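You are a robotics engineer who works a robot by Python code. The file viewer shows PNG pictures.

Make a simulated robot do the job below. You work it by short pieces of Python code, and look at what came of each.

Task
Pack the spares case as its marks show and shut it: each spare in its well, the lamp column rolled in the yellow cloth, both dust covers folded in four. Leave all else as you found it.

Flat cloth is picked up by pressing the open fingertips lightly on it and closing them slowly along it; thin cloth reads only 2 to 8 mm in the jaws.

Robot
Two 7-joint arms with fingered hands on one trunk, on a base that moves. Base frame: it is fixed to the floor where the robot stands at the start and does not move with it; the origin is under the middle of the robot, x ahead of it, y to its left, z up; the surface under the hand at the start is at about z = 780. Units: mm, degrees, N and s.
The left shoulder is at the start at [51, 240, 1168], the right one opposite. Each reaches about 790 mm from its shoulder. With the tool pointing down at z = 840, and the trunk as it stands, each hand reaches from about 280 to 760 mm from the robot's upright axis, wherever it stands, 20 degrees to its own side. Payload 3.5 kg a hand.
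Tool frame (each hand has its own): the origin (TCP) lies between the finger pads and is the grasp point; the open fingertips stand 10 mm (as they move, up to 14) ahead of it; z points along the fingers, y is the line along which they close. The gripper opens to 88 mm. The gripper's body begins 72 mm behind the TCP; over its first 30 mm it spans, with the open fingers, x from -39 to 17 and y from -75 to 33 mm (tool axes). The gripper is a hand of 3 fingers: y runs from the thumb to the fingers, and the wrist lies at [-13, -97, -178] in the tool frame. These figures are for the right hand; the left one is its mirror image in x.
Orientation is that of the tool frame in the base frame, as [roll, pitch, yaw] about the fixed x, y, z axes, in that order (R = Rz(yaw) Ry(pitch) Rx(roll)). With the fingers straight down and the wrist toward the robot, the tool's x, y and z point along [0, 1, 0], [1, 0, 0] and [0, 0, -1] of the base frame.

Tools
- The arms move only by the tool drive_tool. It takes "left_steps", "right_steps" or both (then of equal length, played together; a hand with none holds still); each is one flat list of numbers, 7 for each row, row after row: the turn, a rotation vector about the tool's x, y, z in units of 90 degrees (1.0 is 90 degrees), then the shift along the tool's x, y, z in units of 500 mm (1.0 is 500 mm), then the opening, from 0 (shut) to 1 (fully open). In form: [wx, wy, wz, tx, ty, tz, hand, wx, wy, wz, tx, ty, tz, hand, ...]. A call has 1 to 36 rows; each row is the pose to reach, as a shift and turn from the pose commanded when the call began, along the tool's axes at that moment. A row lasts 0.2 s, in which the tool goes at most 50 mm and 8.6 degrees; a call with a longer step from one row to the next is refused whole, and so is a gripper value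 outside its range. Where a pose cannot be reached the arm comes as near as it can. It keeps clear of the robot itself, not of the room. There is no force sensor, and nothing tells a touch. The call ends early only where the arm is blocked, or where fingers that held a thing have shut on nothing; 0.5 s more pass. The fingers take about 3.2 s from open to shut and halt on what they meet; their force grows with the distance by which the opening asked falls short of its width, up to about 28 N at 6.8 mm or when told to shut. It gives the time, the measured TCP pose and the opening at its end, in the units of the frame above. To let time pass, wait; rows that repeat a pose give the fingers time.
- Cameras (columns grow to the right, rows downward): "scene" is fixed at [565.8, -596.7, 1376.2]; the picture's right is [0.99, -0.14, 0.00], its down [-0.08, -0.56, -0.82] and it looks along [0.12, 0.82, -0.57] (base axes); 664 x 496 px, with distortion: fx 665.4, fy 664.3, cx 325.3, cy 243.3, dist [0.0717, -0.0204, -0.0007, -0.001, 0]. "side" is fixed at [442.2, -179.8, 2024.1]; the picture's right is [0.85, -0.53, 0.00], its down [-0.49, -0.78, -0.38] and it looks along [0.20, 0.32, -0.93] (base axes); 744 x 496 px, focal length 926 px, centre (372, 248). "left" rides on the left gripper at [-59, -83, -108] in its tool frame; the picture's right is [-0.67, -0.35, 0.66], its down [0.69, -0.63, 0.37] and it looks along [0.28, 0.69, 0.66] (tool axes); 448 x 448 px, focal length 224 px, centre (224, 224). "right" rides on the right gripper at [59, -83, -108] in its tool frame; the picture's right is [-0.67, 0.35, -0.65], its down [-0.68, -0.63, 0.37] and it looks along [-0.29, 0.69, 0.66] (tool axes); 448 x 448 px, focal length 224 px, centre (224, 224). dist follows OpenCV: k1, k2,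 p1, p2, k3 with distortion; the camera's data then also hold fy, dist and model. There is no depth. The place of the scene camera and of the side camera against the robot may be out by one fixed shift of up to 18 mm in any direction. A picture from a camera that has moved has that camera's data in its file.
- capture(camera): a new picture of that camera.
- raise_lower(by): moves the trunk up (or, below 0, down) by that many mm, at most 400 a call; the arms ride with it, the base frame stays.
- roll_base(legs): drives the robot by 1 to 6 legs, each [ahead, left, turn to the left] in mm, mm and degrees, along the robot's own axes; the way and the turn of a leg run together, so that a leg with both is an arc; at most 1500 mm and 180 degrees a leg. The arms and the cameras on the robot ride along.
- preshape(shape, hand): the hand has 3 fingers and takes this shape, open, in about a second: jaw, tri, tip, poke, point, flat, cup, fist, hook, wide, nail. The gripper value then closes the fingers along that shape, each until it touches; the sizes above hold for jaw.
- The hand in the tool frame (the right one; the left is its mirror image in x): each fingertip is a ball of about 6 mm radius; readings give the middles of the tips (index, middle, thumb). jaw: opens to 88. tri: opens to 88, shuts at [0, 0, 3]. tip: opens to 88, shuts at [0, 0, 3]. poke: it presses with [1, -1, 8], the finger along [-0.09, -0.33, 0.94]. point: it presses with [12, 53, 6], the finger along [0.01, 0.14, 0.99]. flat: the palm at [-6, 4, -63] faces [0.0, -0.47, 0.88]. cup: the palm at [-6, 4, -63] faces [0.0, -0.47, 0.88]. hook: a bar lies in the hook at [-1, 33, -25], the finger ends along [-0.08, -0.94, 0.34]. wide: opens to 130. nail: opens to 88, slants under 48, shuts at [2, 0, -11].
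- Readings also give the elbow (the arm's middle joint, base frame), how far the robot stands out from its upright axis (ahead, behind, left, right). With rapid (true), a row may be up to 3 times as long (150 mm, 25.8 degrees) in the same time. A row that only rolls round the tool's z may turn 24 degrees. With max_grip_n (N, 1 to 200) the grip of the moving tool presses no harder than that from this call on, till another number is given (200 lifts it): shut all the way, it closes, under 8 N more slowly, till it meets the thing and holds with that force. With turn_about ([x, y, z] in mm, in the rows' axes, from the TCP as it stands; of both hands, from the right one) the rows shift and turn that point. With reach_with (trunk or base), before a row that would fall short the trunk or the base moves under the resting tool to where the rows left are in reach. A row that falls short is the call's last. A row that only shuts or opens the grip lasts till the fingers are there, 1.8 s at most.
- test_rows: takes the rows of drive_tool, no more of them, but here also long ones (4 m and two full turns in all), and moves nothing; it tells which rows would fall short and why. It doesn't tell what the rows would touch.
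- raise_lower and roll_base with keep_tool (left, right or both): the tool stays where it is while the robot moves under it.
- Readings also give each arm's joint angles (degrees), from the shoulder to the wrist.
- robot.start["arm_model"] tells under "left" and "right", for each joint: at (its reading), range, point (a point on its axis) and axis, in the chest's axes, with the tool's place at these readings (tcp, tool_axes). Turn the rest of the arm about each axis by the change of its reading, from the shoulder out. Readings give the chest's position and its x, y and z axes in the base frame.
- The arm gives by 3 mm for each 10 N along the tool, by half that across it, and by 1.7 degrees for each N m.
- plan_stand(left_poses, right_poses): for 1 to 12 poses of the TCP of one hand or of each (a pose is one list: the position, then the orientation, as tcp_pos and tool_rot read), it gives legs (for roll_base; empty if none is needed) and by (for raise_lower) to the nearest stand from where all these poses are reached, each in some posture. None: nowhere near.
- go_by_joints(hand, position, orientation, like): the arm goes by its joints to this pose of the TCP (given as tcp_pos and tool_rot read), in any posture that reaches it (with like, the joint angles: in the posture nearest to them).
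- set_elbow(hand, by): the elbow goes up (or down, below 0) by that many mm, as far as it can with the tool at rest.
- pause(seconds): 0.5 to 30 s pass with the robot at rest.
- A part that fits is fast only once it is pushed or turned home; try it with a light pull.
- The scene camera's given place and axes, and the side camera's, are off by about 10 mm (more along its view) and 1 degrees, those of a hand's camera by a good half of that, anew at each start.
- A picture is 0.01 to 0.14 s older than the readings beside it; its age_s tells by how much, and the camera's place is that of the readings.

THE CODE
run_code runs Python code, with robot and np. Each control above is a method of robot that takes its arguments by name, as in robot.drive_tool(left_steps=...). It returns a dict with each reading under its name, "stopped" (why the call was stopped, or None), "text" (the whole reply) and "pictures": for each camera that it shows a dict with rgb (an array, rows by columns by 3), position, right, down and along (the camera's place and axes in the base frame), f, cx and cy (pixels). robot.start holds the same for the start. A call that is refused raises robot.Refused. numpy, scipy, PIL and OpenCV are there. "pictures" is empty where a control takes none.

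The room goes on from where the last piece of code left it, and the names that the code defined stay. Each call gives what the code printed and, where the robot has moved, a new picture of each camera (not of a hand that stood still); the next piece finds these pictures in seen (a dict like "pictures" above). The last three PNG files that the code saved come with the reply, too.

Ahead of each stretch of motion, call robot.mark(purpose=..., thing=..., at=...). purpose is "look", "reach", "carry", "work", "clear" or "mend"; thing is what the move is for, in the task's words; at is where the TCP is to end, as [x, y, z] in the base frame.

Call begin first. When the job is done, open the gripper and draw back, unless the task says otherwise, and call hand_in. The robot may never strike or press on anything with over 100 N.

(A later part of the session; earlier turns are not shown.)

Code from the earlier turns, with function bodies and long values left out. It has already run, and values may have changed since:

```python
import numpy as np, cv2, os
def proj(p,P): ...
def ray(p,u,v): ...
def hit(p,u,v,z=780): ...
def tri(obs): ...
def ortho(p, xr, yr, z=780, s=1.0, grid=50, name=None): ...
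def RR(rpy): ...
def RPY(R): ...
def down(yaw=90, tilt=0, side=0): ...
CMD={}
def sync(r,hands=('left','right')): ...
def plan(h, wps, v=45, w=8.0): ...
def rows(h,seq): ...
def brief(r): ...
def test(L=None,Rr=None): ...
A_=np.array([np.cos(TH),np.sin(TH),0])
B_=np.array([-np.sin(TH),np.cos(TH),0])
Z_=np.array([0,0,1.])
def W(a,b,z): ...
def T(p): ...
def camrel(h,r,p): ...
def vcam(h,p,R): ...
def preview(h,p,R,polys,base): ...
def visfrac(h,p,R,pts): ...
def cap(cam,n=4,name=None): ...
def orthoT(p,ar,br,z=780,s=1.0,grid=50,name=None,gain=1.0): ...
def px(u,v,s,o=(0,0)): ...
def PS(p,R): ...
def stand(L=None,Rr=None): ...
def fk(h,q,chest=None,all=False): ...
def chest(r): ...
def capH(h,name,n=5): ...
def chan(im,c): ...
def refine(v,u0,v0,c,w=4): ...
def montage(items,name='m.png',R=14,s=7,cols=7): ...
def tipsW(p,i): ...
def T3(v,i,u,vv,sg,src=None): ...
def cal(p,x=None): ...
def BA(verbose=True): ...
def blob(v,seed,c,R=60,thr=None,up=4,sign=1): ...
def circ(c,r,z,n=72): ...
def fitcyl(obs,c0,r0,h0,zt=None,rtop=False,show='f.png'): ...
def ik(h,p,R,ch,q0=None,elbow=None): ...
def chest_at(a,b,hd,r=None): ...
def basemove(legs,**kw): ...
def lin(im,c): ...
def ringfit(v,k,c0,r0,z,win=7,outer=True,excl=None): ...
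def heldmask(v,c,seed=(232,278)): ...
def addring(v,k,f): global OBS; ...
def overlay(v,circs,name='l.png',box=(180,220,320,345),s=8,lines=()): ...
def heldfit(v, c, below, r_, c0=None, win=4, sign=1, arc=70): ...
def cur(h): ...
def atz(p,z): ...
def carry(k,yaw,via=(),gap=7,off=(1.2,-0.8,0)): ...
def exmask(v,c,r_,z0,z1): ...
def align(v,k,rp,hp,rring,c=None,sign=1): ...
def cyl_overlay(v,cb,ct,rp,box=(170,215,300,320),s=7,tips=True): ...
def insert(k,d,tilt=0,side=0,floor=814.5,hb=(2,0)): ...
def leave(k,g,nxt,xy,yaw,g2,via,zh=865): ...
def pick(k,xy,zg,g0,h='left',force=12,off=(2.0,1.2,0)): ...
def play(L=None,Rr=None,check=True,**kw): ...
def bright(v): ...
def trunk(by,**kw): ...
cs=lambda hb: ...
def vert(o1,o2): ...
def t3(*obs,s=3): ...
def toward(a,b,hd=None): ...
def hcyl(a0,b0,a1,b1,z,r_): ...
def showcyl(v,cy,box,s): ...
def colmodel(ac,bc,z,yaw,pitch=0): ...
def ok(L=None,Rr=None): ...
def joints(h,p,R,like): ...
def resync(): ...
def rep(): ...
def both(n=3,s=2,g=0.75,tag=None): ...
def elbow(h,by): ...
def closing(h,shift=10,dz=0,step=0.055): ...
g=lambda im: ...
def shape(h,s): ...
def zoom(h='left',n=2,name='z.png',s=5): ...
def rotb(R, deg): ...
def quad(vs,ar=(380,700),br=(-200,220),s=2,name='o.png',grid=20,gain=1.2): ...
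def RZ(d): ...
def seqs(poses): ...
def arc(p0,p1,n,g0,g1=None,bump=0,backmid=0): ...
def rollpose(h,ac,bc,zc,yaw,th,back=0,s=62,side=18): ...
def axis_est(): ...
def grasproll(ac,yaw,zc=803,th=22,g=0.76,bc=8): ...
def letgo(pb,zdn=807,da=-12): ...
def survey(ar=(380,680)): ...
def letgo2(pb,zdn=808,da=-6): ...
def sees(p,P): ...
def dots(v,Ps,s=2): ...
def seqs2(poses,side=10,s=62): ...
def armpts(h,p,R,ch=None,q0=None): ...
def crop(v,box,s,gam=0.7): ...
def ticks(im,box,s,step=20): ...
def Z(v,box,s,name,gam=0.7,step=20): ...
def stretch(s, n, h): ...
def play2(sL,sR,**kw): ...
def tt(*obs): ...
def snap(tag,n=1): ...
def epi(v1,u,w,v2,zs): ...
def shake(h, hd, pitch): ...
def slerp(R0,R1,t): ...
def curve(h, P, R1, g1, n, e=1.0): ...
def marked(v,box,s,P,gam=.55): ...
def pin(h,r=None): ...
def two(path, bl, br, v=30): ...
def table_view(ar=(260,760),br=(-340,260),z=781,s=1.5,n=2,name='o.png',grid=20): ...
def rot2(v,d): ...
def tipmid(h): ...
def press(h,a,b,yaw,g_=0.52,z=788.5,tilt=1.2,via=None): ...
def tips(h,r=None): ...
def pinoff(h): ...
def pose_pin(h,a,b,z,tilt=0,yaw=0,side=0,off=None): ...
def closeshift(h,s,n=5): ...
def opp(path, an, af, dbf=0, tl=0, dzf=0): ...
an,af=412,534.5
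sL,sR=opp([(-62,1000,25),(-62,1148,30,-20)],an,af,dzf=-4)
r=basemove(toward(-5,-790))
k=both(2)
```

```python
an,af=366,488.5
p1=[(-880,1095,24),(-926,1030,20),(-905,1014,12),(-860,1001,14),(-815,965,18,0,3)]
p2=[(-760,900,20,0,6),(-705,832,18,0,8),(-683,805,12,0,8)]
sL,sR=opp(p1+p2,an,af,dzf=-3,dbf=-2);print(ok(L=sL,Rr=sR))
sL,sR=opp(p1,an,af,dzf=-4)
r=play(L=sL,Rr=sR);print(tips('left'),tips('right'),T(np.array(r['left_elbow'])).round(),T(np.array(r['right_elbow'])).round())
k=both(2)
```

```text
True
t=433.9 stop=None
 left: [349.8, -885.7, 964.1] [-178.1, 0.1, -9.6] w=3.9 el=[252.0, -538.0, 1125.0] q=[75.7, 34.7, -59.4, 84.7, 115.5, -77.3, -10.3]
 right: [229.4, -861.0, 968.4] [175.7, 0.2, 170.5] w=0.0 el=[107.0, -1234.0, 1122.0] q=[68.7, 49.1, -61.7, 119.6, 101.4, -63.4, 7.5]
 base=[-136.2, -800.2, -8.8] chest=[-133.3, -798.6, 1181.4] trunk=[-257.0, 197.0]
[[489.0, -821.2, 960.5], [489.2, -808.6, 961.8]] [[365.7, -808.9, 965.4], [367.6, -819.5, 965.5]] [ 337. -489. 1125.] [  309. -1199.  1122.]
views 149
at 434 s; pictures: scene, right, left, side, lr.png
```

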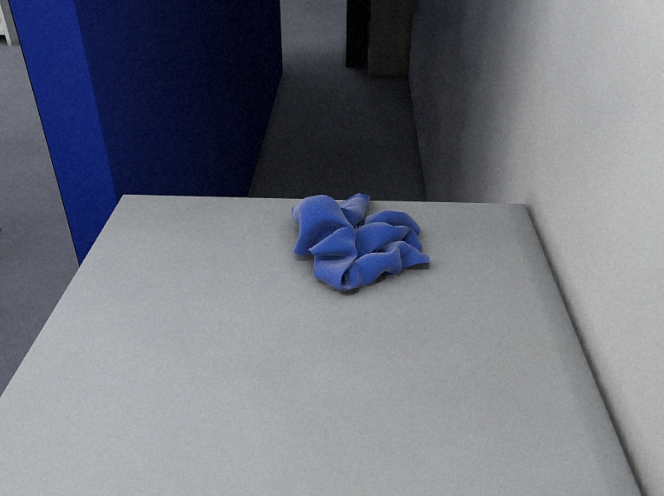

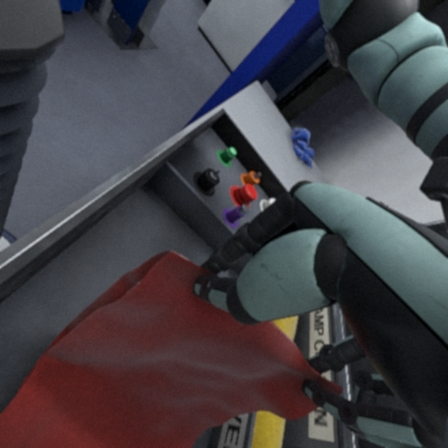

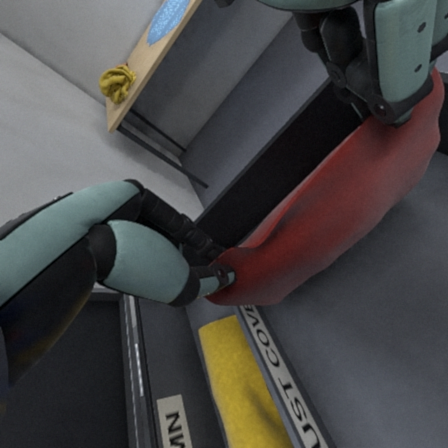

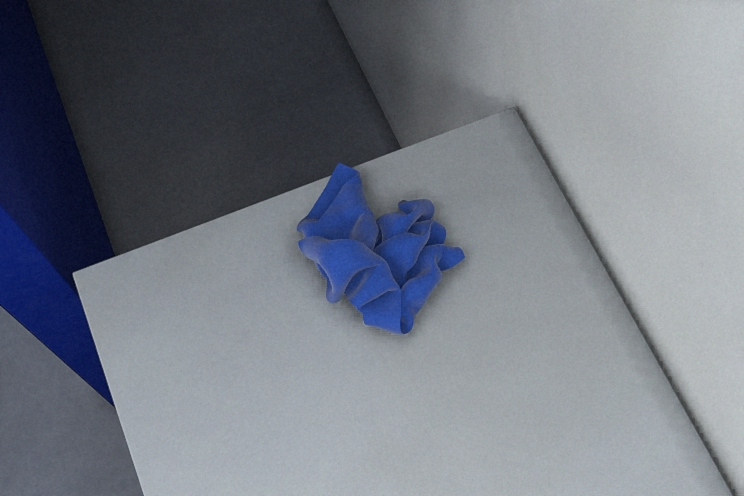

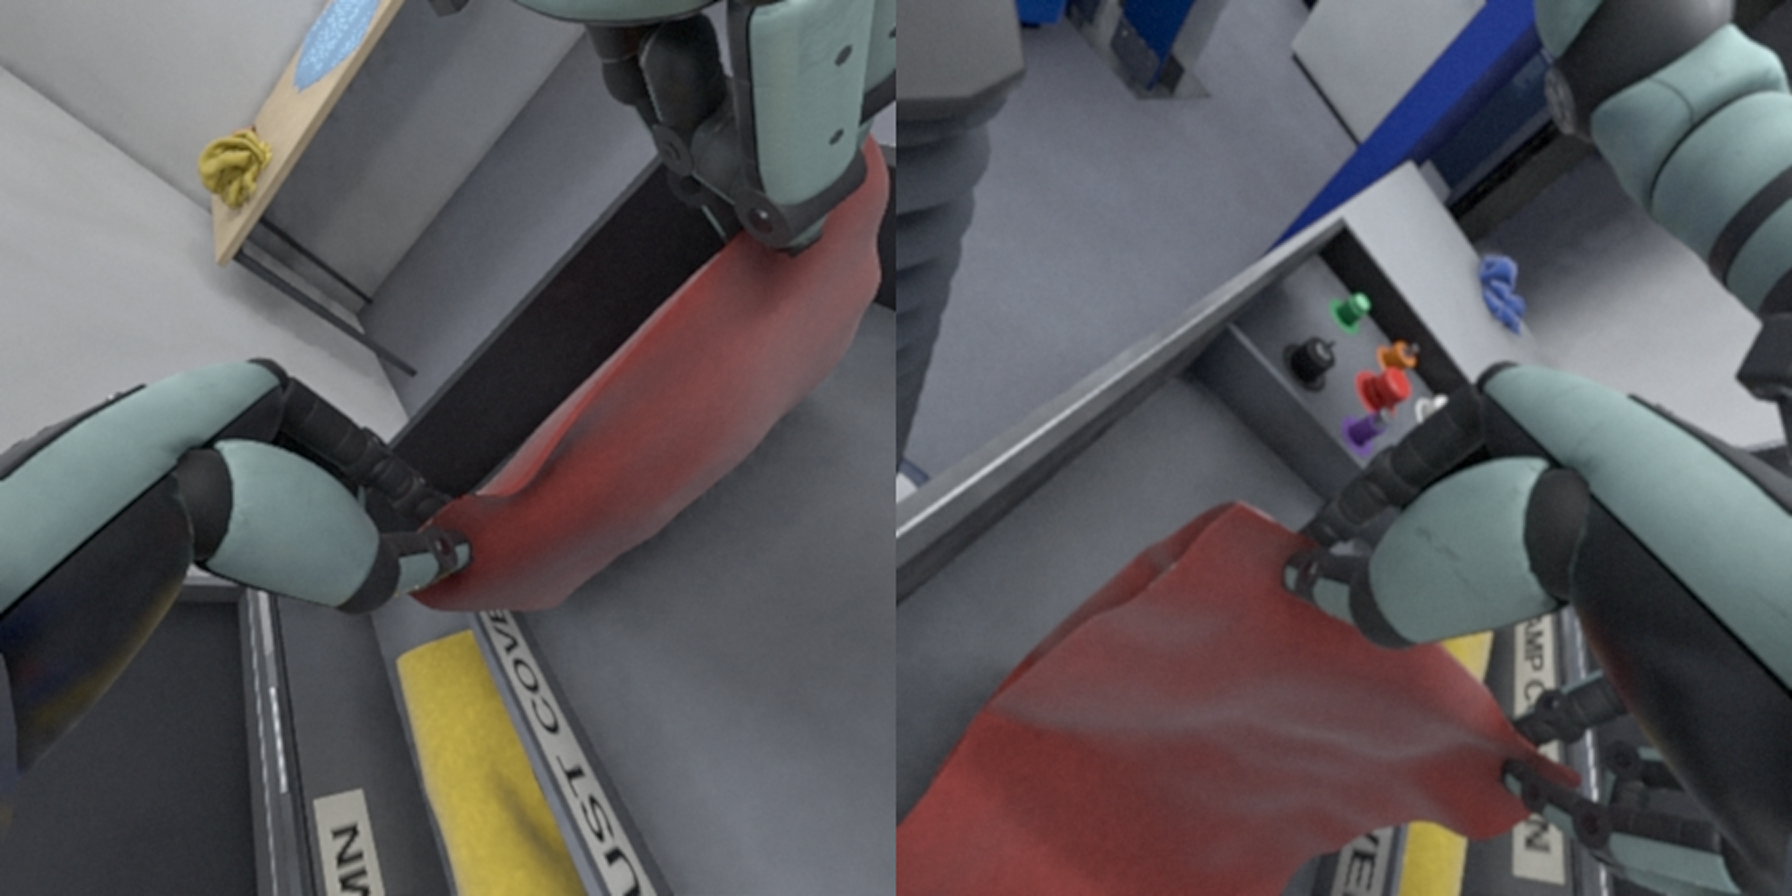

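```python
sL,sR=opp(p2,an,af,dzf=-2,dbf=-1)
r=play(L=sL,Rr=sR);print(tips('left'),tips('right'),T(np.array(r['left_elbow'])).round(),T(np.array(r['right_elbow'])).round())
k=both(2)
quad(((f'l{k}',794),(f'r{k}',794)),ar=(270,600),br=(-990,-600),s=2.2,gain=1.6)
```

```text
t=437.0 stop=None
 left: [370.8, -756.7, 806.9] [-173.6, 0.1, -9.3] w=3.6 el=[209.0, -470.0, 1055.0] q=[57.0, 41.7, -60.3, 79.3, 109.7, -71.0, -33.5]
 right: [250.8, -731.0, 808.3] [171.2, -0.2, 170.7] w=0.0 el=[115.0, -1111.0, 1006.0] q=[57.0, 19.5, -70.7, 89.3, 79.6, -48.9, -5.6]
 base=[-136.2, -800.2, -8.8] chest=[-134.1, -797.8, 1181.9] trunk=[-257.0, 197.0]
[[488.4, -690.2, 802.9], [488.6, -676.9, 805.1]] [[365.3, -676.9, 805.5], [367.2, -687.5, 804.7]] [ 284. -429. 1055.] [  297. -1077.  1006.]
views 150
at 437 s; pictures: scene, right, left, side, lr.png, o.png
```

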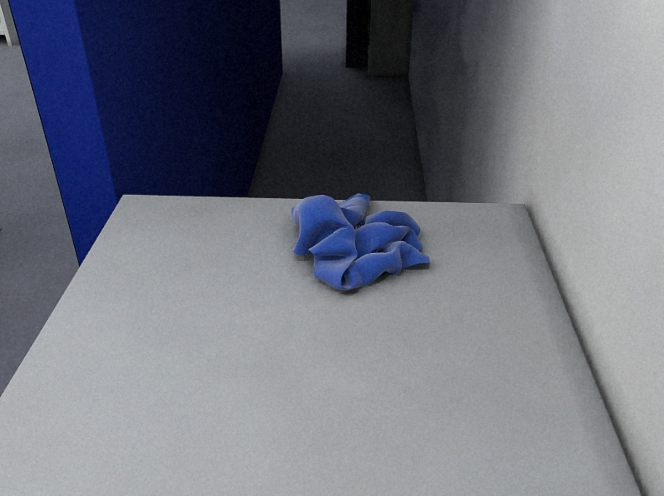

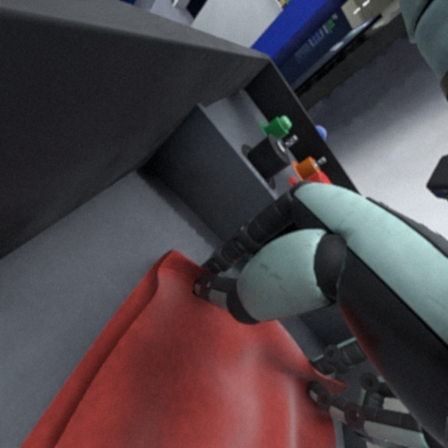

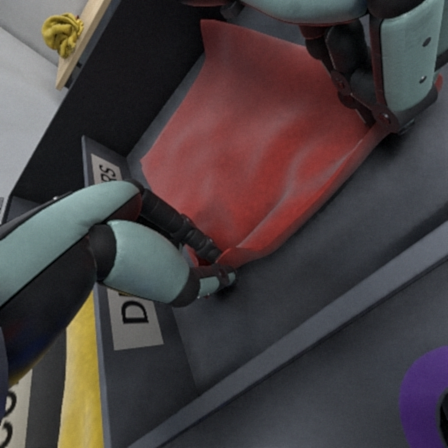

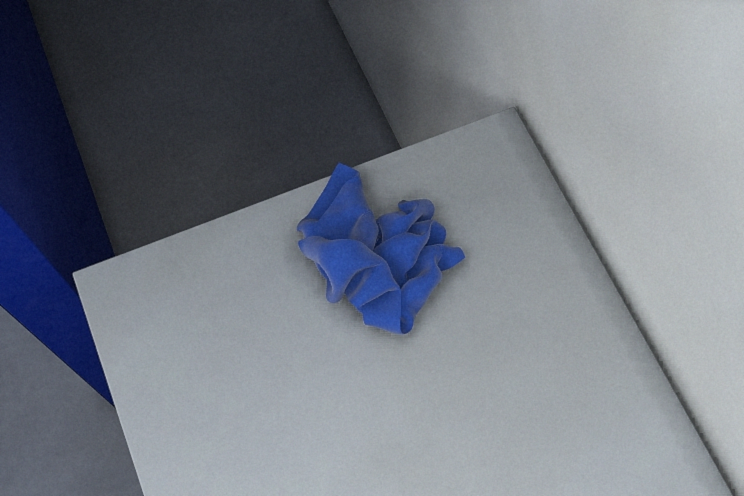

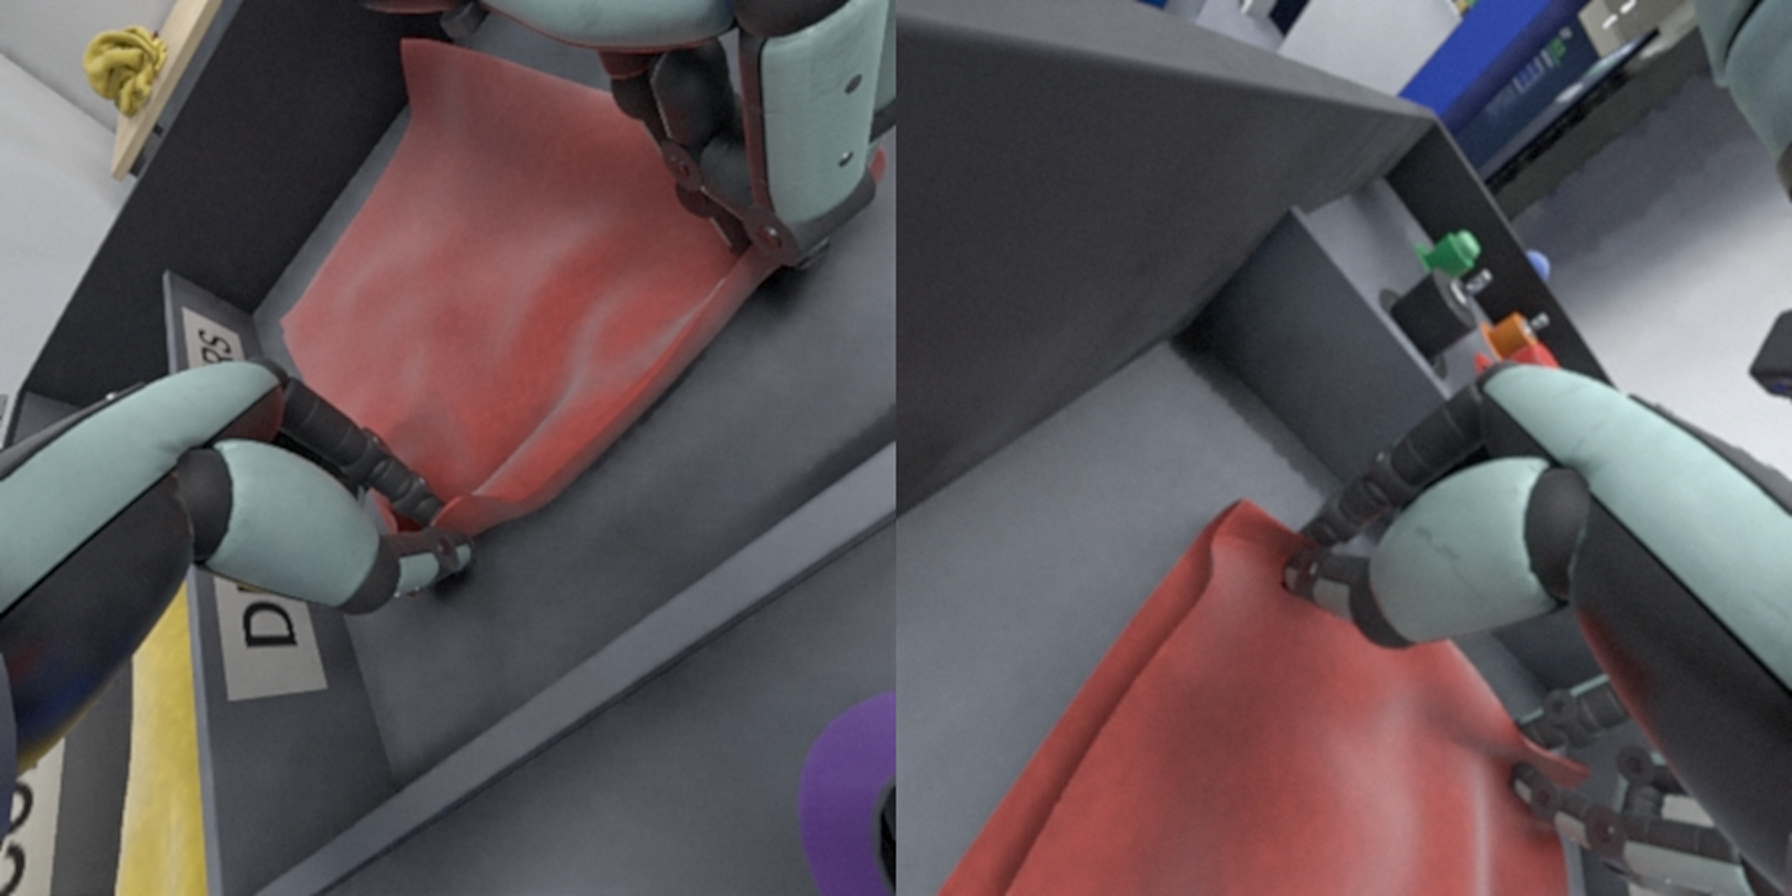

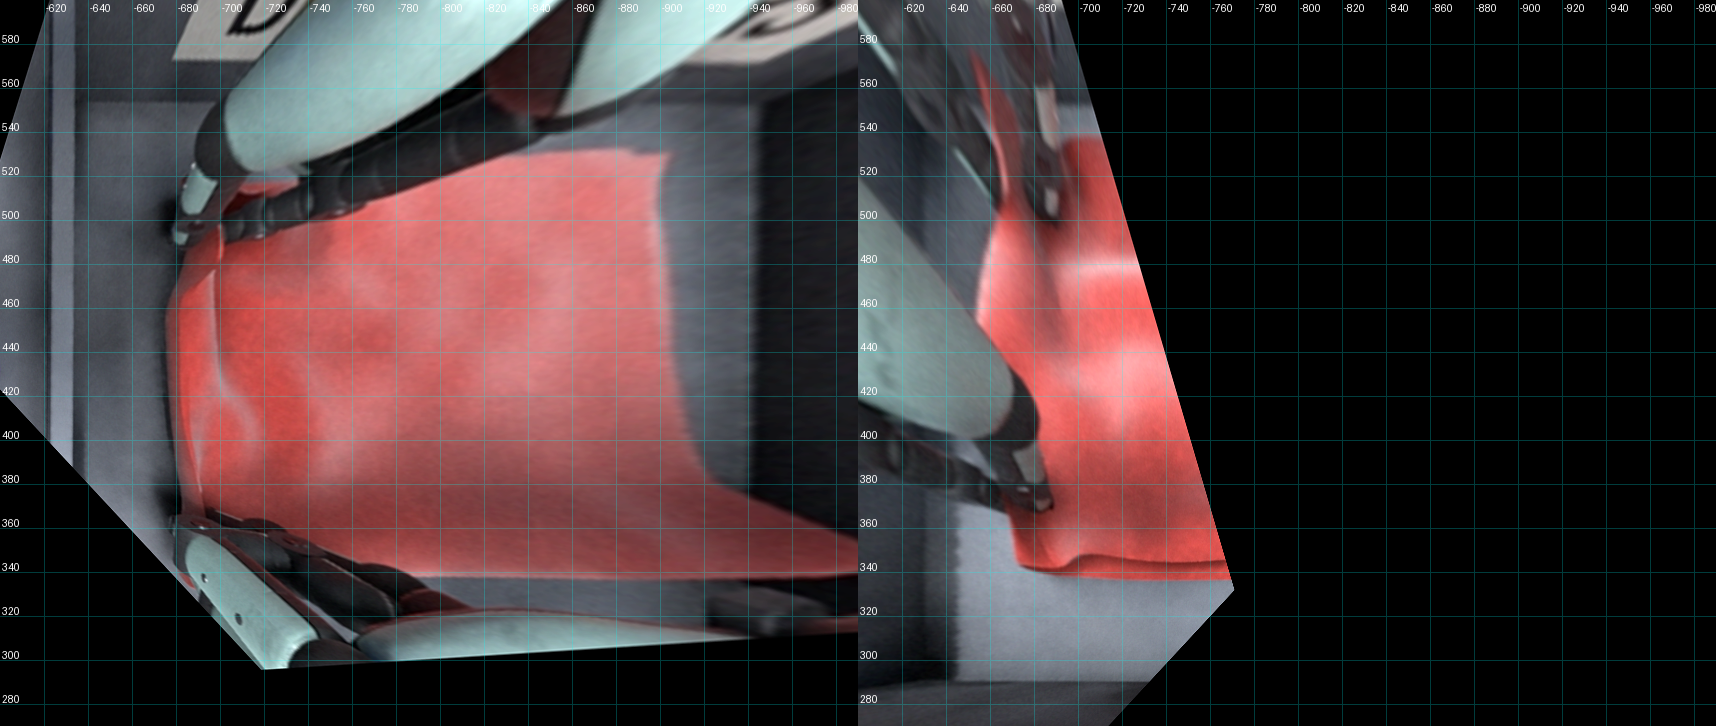

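```python
import inspect
k=both(4)
```

```text
views 151
at 437 s; pictures: lr.png
```

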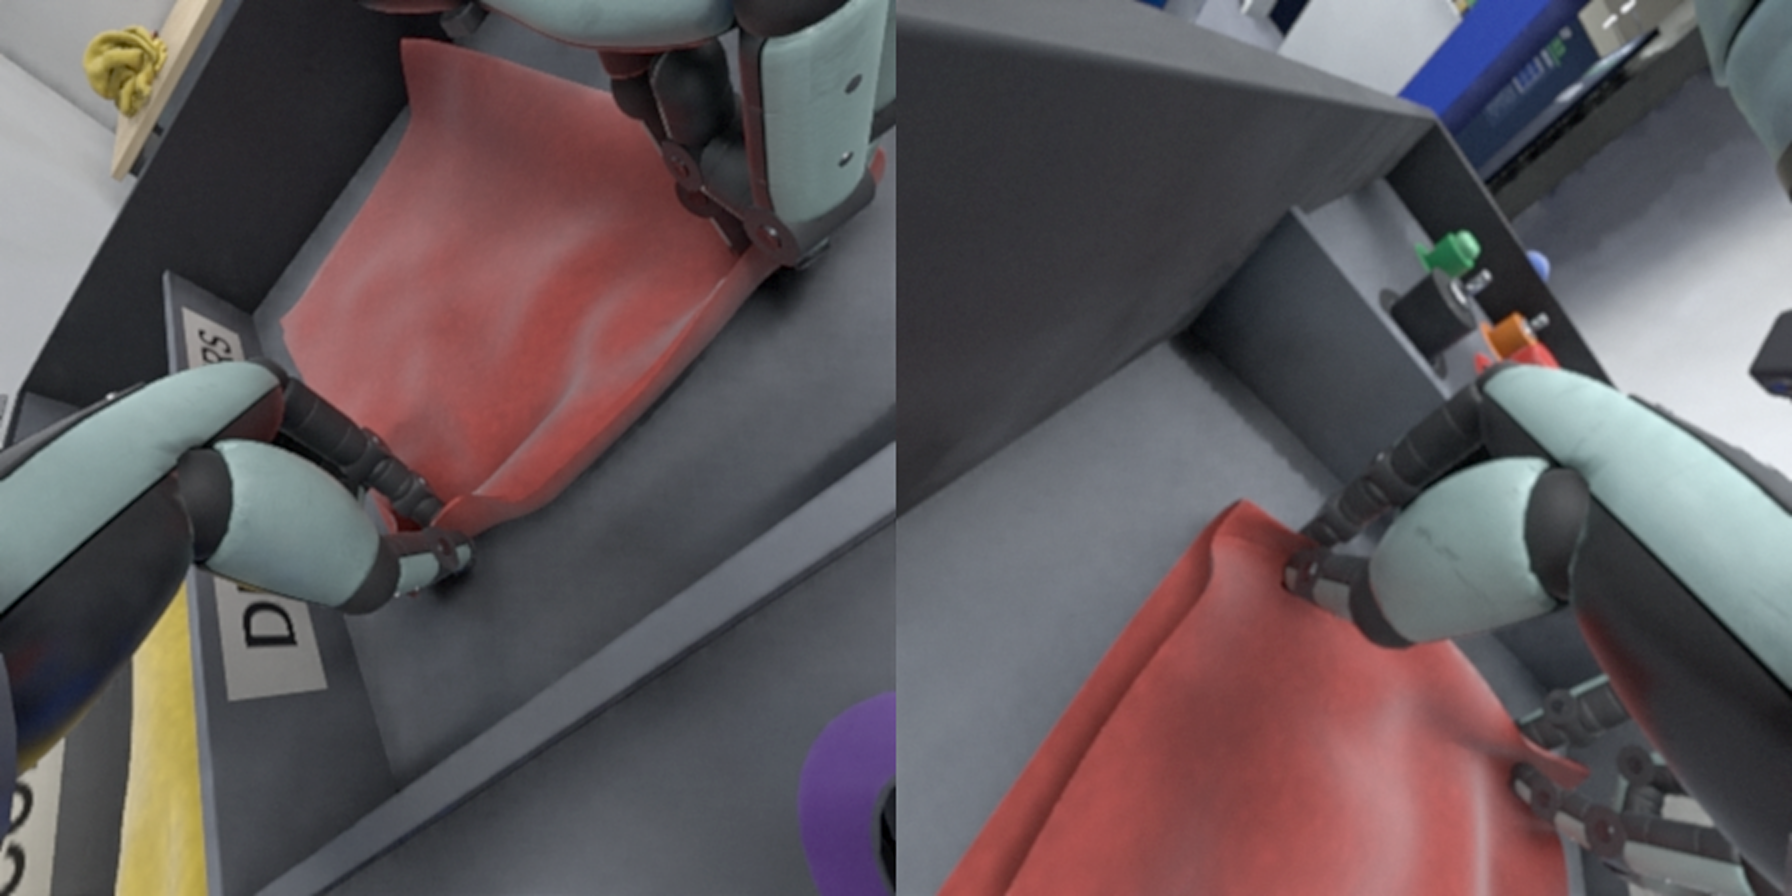

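```python
Z('l151',(20,0,330,220),4,'a.png',0.65)
Z('r151',(0,220,230,448),4,'b.png',0.65)
for (u,v) in [(202,20),(205,55),(141,160),(300,45)]:
    print((u,v),[T(hit(cal('l151'),u,v,z)).round().tolist() for z in (790,800,815,830,850)])
print(T(cal('l151')['position']))
```

```text
(202, 20) [[340.0, -1016.0, 790.0], [347.0, -986.0, 800.0], [356.0, -940.0, 815.0], [366.0, -895.0, 830.0], [379.0, -834.0, 850.0]]
(205, 55) [[377.0, -939.0, 790.0], [381.0, -915.0, 800.0], [387.0, -878.0, 815.0], [392.0, -841.0, 830.0], [399.0, -792.0, 850.0]]
(141, 160) [[531.0, -908.0, 790.0], [523.0, -886.0, 800.0], [511.0, -853.0, 815.0], [499.0, -819.0, 830.0], [483.0, -775.0, 850.0]]
(300, 45) [[335.0, -800.0, 790.0], [342.0, -786.0, 800.0], [352.0, -765.0, 815.0], [363.0, -744.0, 830.0], [376.0, -716.0, 850.0]]
[ 425.8  -613.52  922.88]
at 437 s; pictures: a.png, b.png
```

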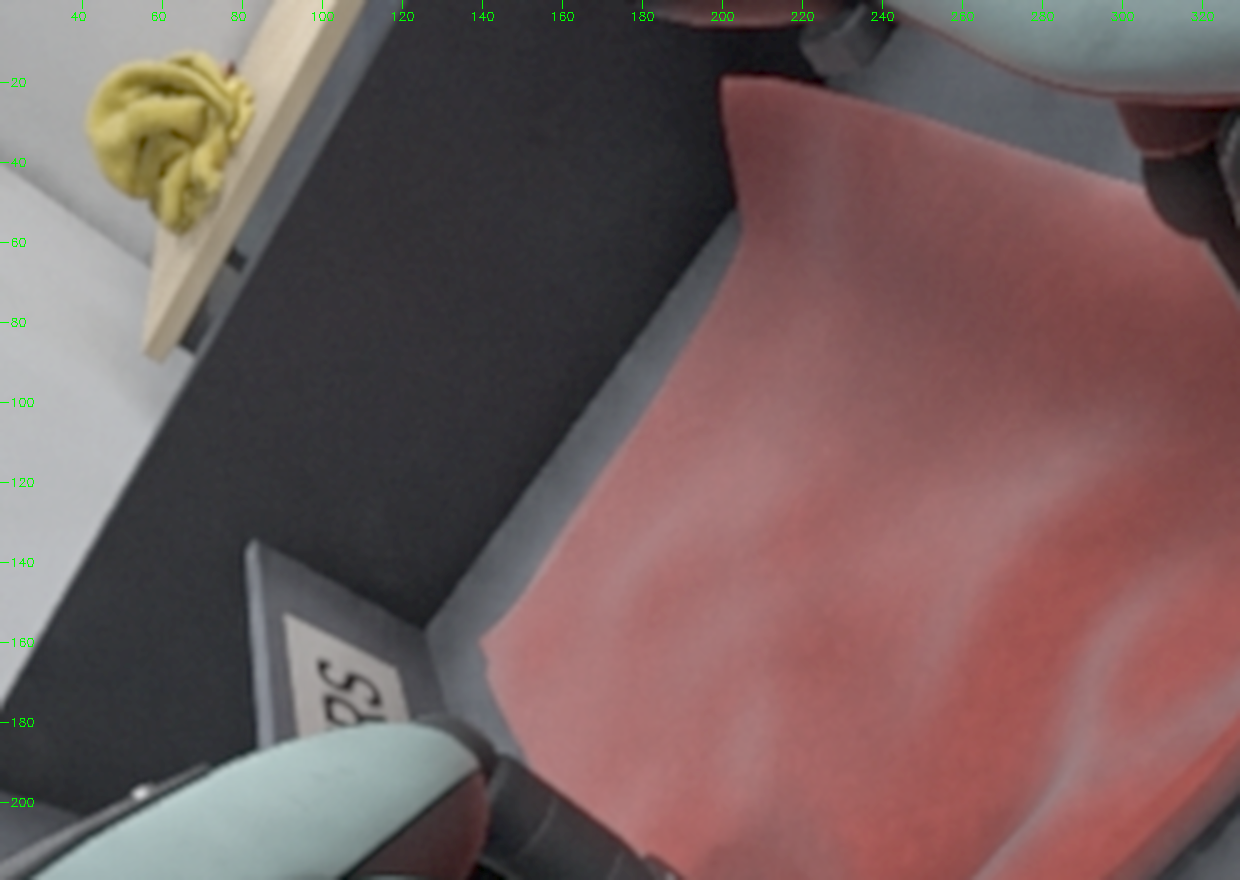

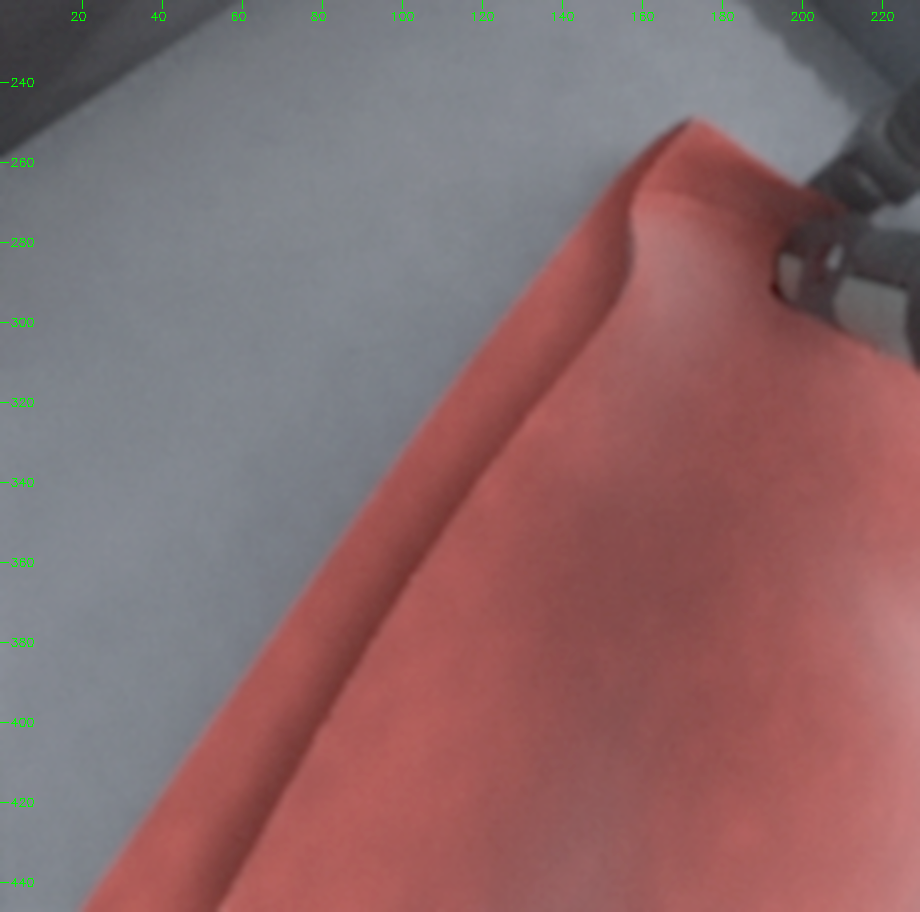

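```python
p,R,_=CMD['left']
robot.mark(purpose='clear',thing='red dust cover',at=(p+Z_*110).tolist())
r=play(L=plan('left',[(None,None,0.36)]))
r=play(L=plan('left',[(p+Z_*20,None,None,10),(p+Z_*110,None,None,30)]))
k=both(4)
```

```text
t=438.5 stop=None
 left: [371.9, -756.3, 805.8] [-173.4, 0.2, -9.4] w=32.2 el=[209.0, -471.0, 1054.0] q=[57.1, 41.5, -60.3, 78.9, 109.7, -71.1, -33.6]
 right: [251.2, -730.6, 807.9] [171.1, -0.2, 170.6] w=0.0 el=[115.0, -1110.0, 1006.0] q=[57.0, 19.5, -70.7, 89.3, 79.5, -48.8, -5.5]
 base=[-136.2, -800.2, -8.8] chest=[-133.6, -797.6, 1181.9] trunk=[-257.0, 197.0]
t=440.0 stop=None
 left: [371.8, -756.7, 916.0] [-173.4, 0.1, -9.4] w=32.2 el=[225.0, -452.0, 1113.0] q=[66.1, 49.4, -58.5, 89.7, 118.6, -79.4, -21.4]
 right: [251.1, -730.7, 807.8] [171.1, -0.2, 170.6] w=0.0 el=[115.0, -1110.0, 1006.0] q=[57.0, 19.5, -70.7, 89.3, 79.5, -48.8, -5.5]
 base=[-136.2, -800.2, -8.8] chest=[-133.7, -797.6, 1181.8] trunk=[-257.0, 197.0]
views 152
at 440 s; pictures: scene, left, side, lr.png
```

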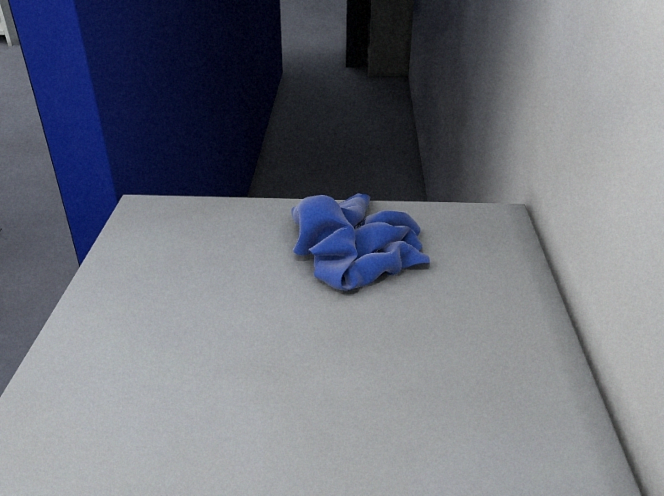

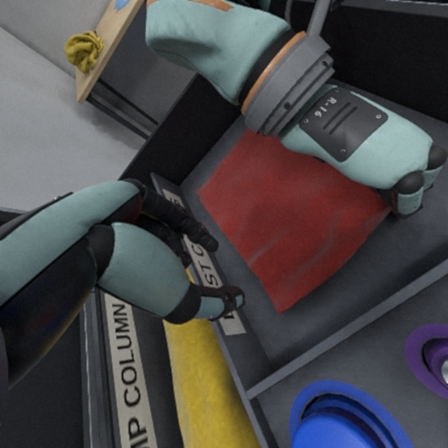

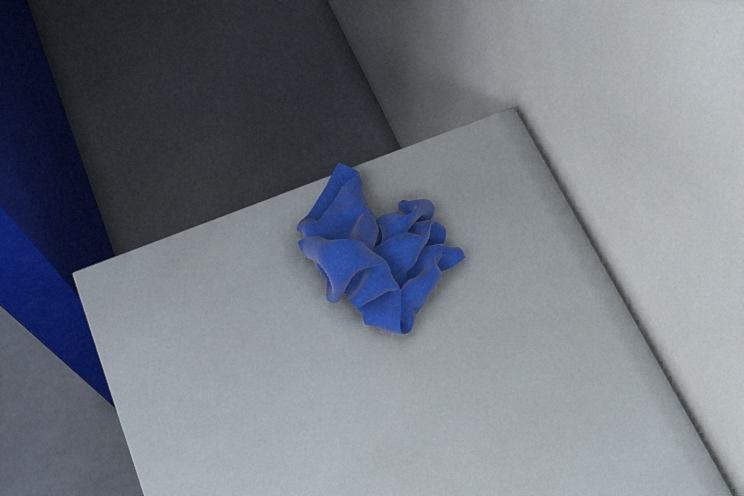

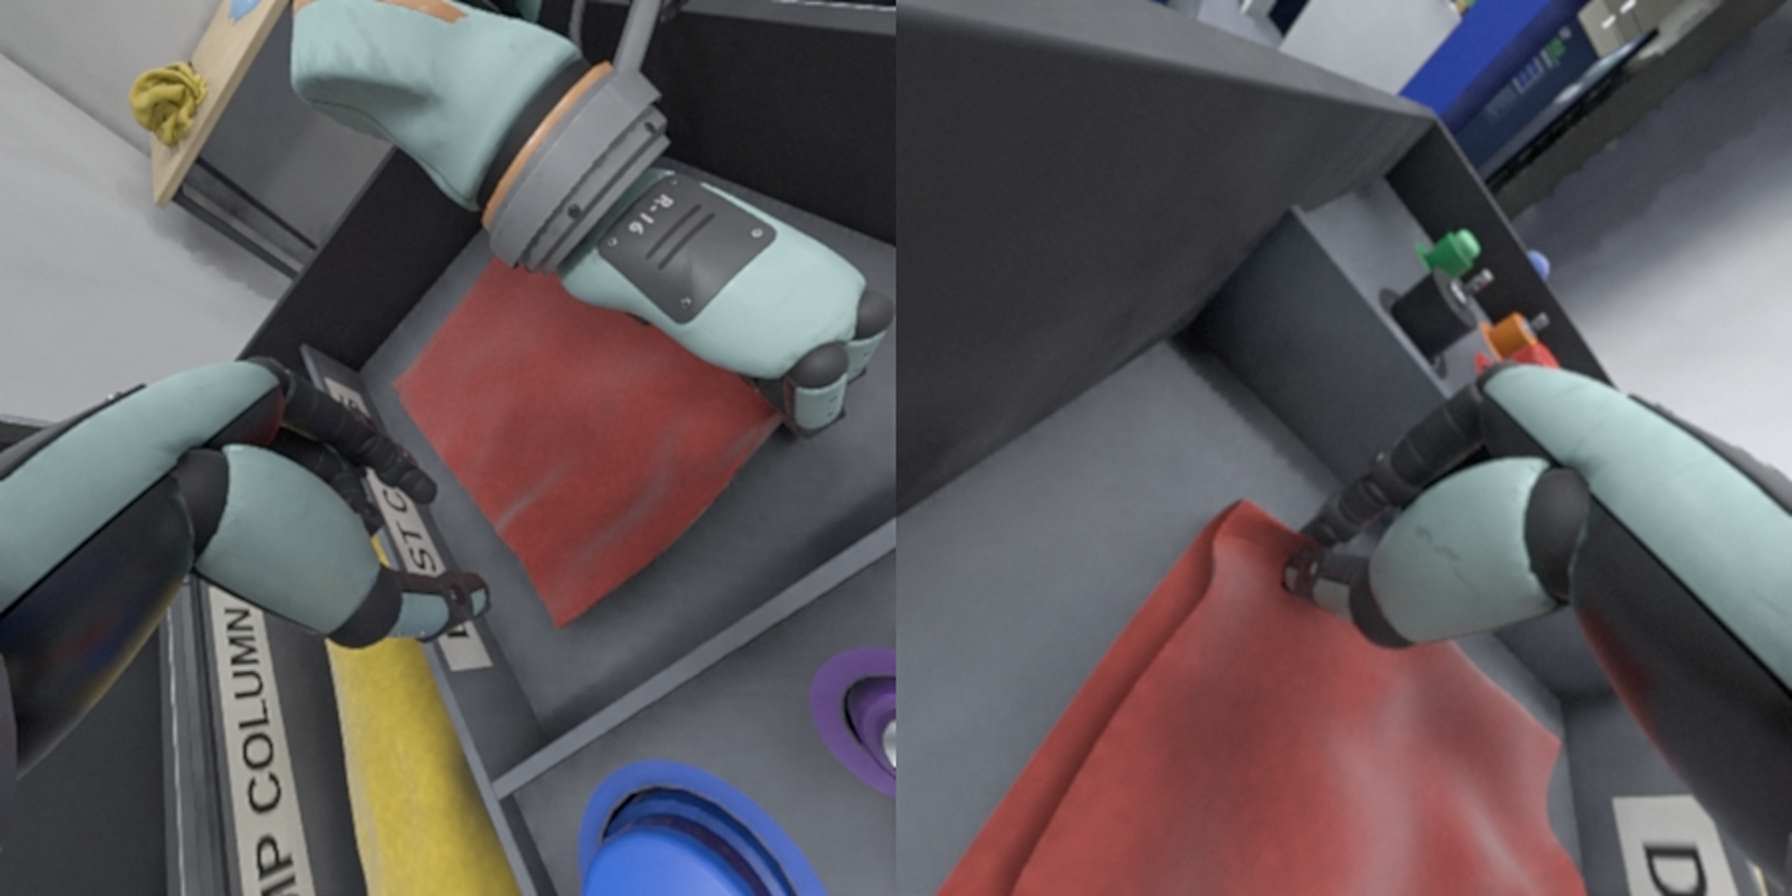

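```python
p,R,_=CMD['right']
robot.mark(purpose='clear',thing='red dust cover',at=(p+Z_*190).tolist())
r=play(Rr=plan('right',[(None,None,0.36)]))
sR=plan('right',[(p+Z_*20,None,None,10),(p+Z_*150,None,None,30),(p+Z_*200-B_*60-A_*30,None,None,30)])
print(ok(Rr=sR))
r=play(Rr=sR)
k=both(4)
```

```text
t=441.7 stop=None
 left: [371.9, -756.0, 915.7] [-173.4, 0.2, -9.4] w=32.2 el=[224.0, -451.0, 1113.0] q=[66.1, 49.4, -58.4, 89.7, 118.7, -79.4, -21.4]
 right: [251.3, -730.8, 808.2] [171.1, -0.2, 170.6] w=32.2 el=[115.0, -1111.0, 1006.0] q=[57.0, 19.5, -70.7, 89.4, 79.5, -48.9, -5.4]
 base=[-136.2, -800.2, -8.8] chest=[-133.5, -797.4, 1181.9] trunk=[-257.0, 197.0]
True
t=444.1 stop=None
 left: [371.7, -756.4, 915.8] [-173.4, 0.2, -9.4] w=32.2 el=[225.0, -451.0, 1113.0] q=[66.1, 49.5, -58.4, 89.9, 118.8, -79.5, -21.3]
 right: [211.9, -785.7, 1008.4] [170.9, 0.2, 170.4] w=32.2 el=[141.0, -1186.0, 1121.0] q=[73.5, 38.9, -60.2, 120.7, 94.7, -64.4, 21.6]
 base=[-136.2, -800.2, -8.8] chest=[-133.5, -798.1, 1181.0] trunk=[-257.0, 197.0]
views 153
at 444 s; pictures: scene, right, side, lr.png
```

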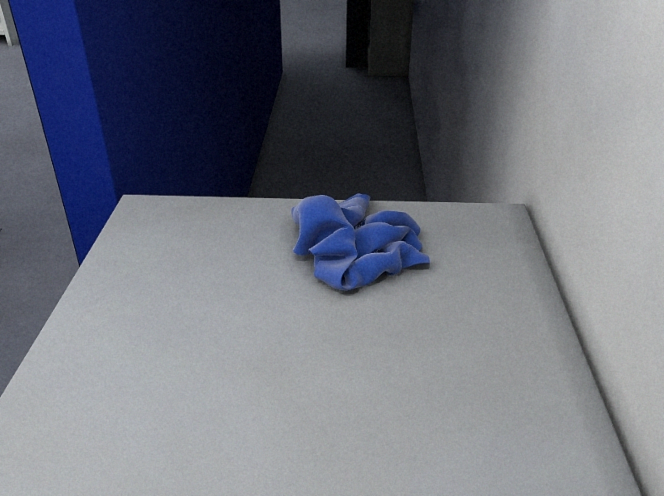

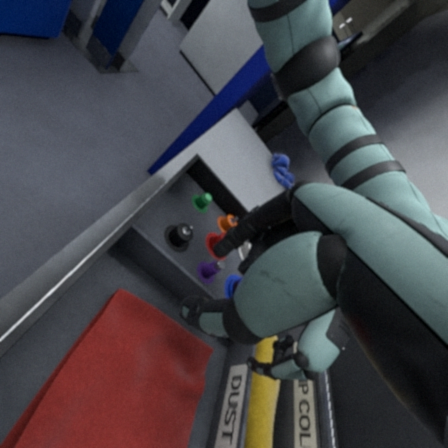

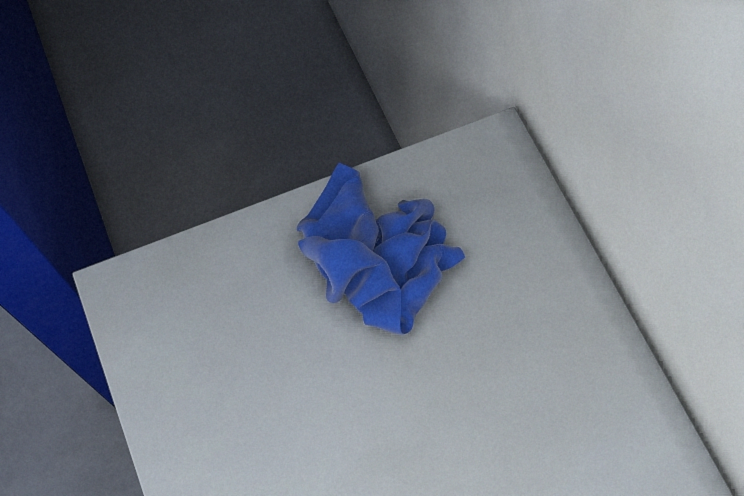

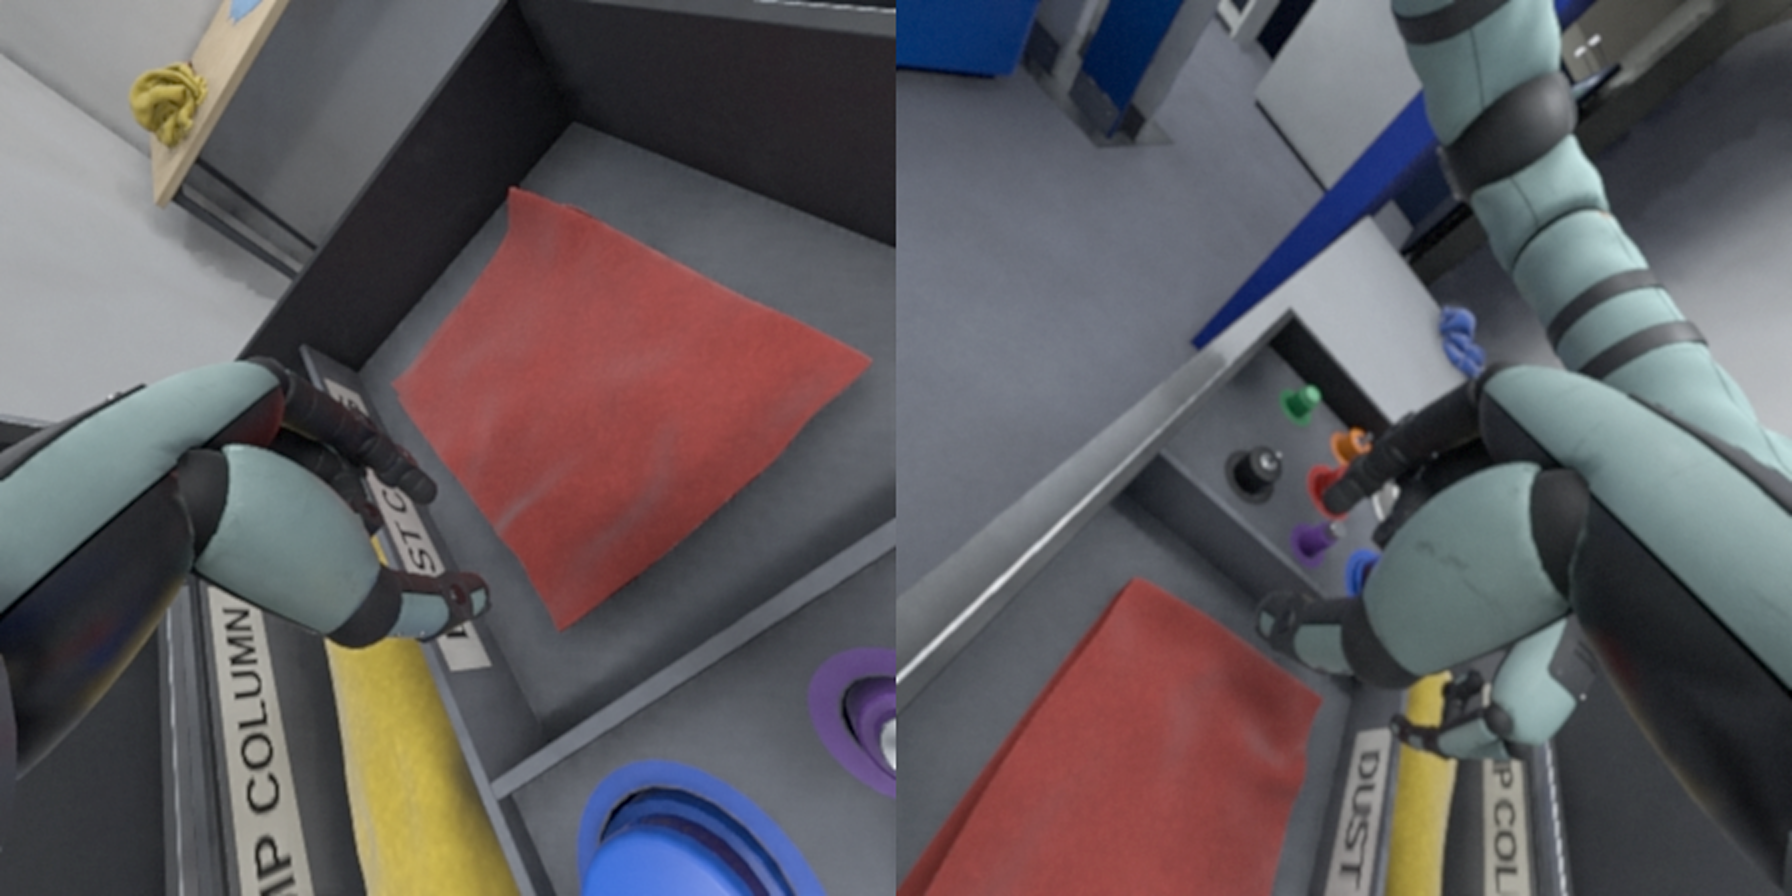

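```python
Z('l153',(180,70,330,210),8,'a.png',0.65,10)
tt(('l151',201,19),('l153',255.5,93.5))
tt(('l151',205,58),('l153',252,120))
tt(('l151',141,160),('l153',197.5,192))
orthoT(cal('l153'),(280,570),(-970,-620),z=795,s=3,grid=20,name='o.png',gain=1.4)
```

```text
[ 363.7 -904.5  828.1] [[0.3, -0.4], [-0.3, 0.3]]
[ 386.5 -904.5  802.5] [[-1.2, 1.4], [1.0, -0.9]]
[ 528.1 -899.5  793.8] [[-0.2, 0.3], [0.1, -0.3]]
at 444 s; pictures: a.png, o.png
```

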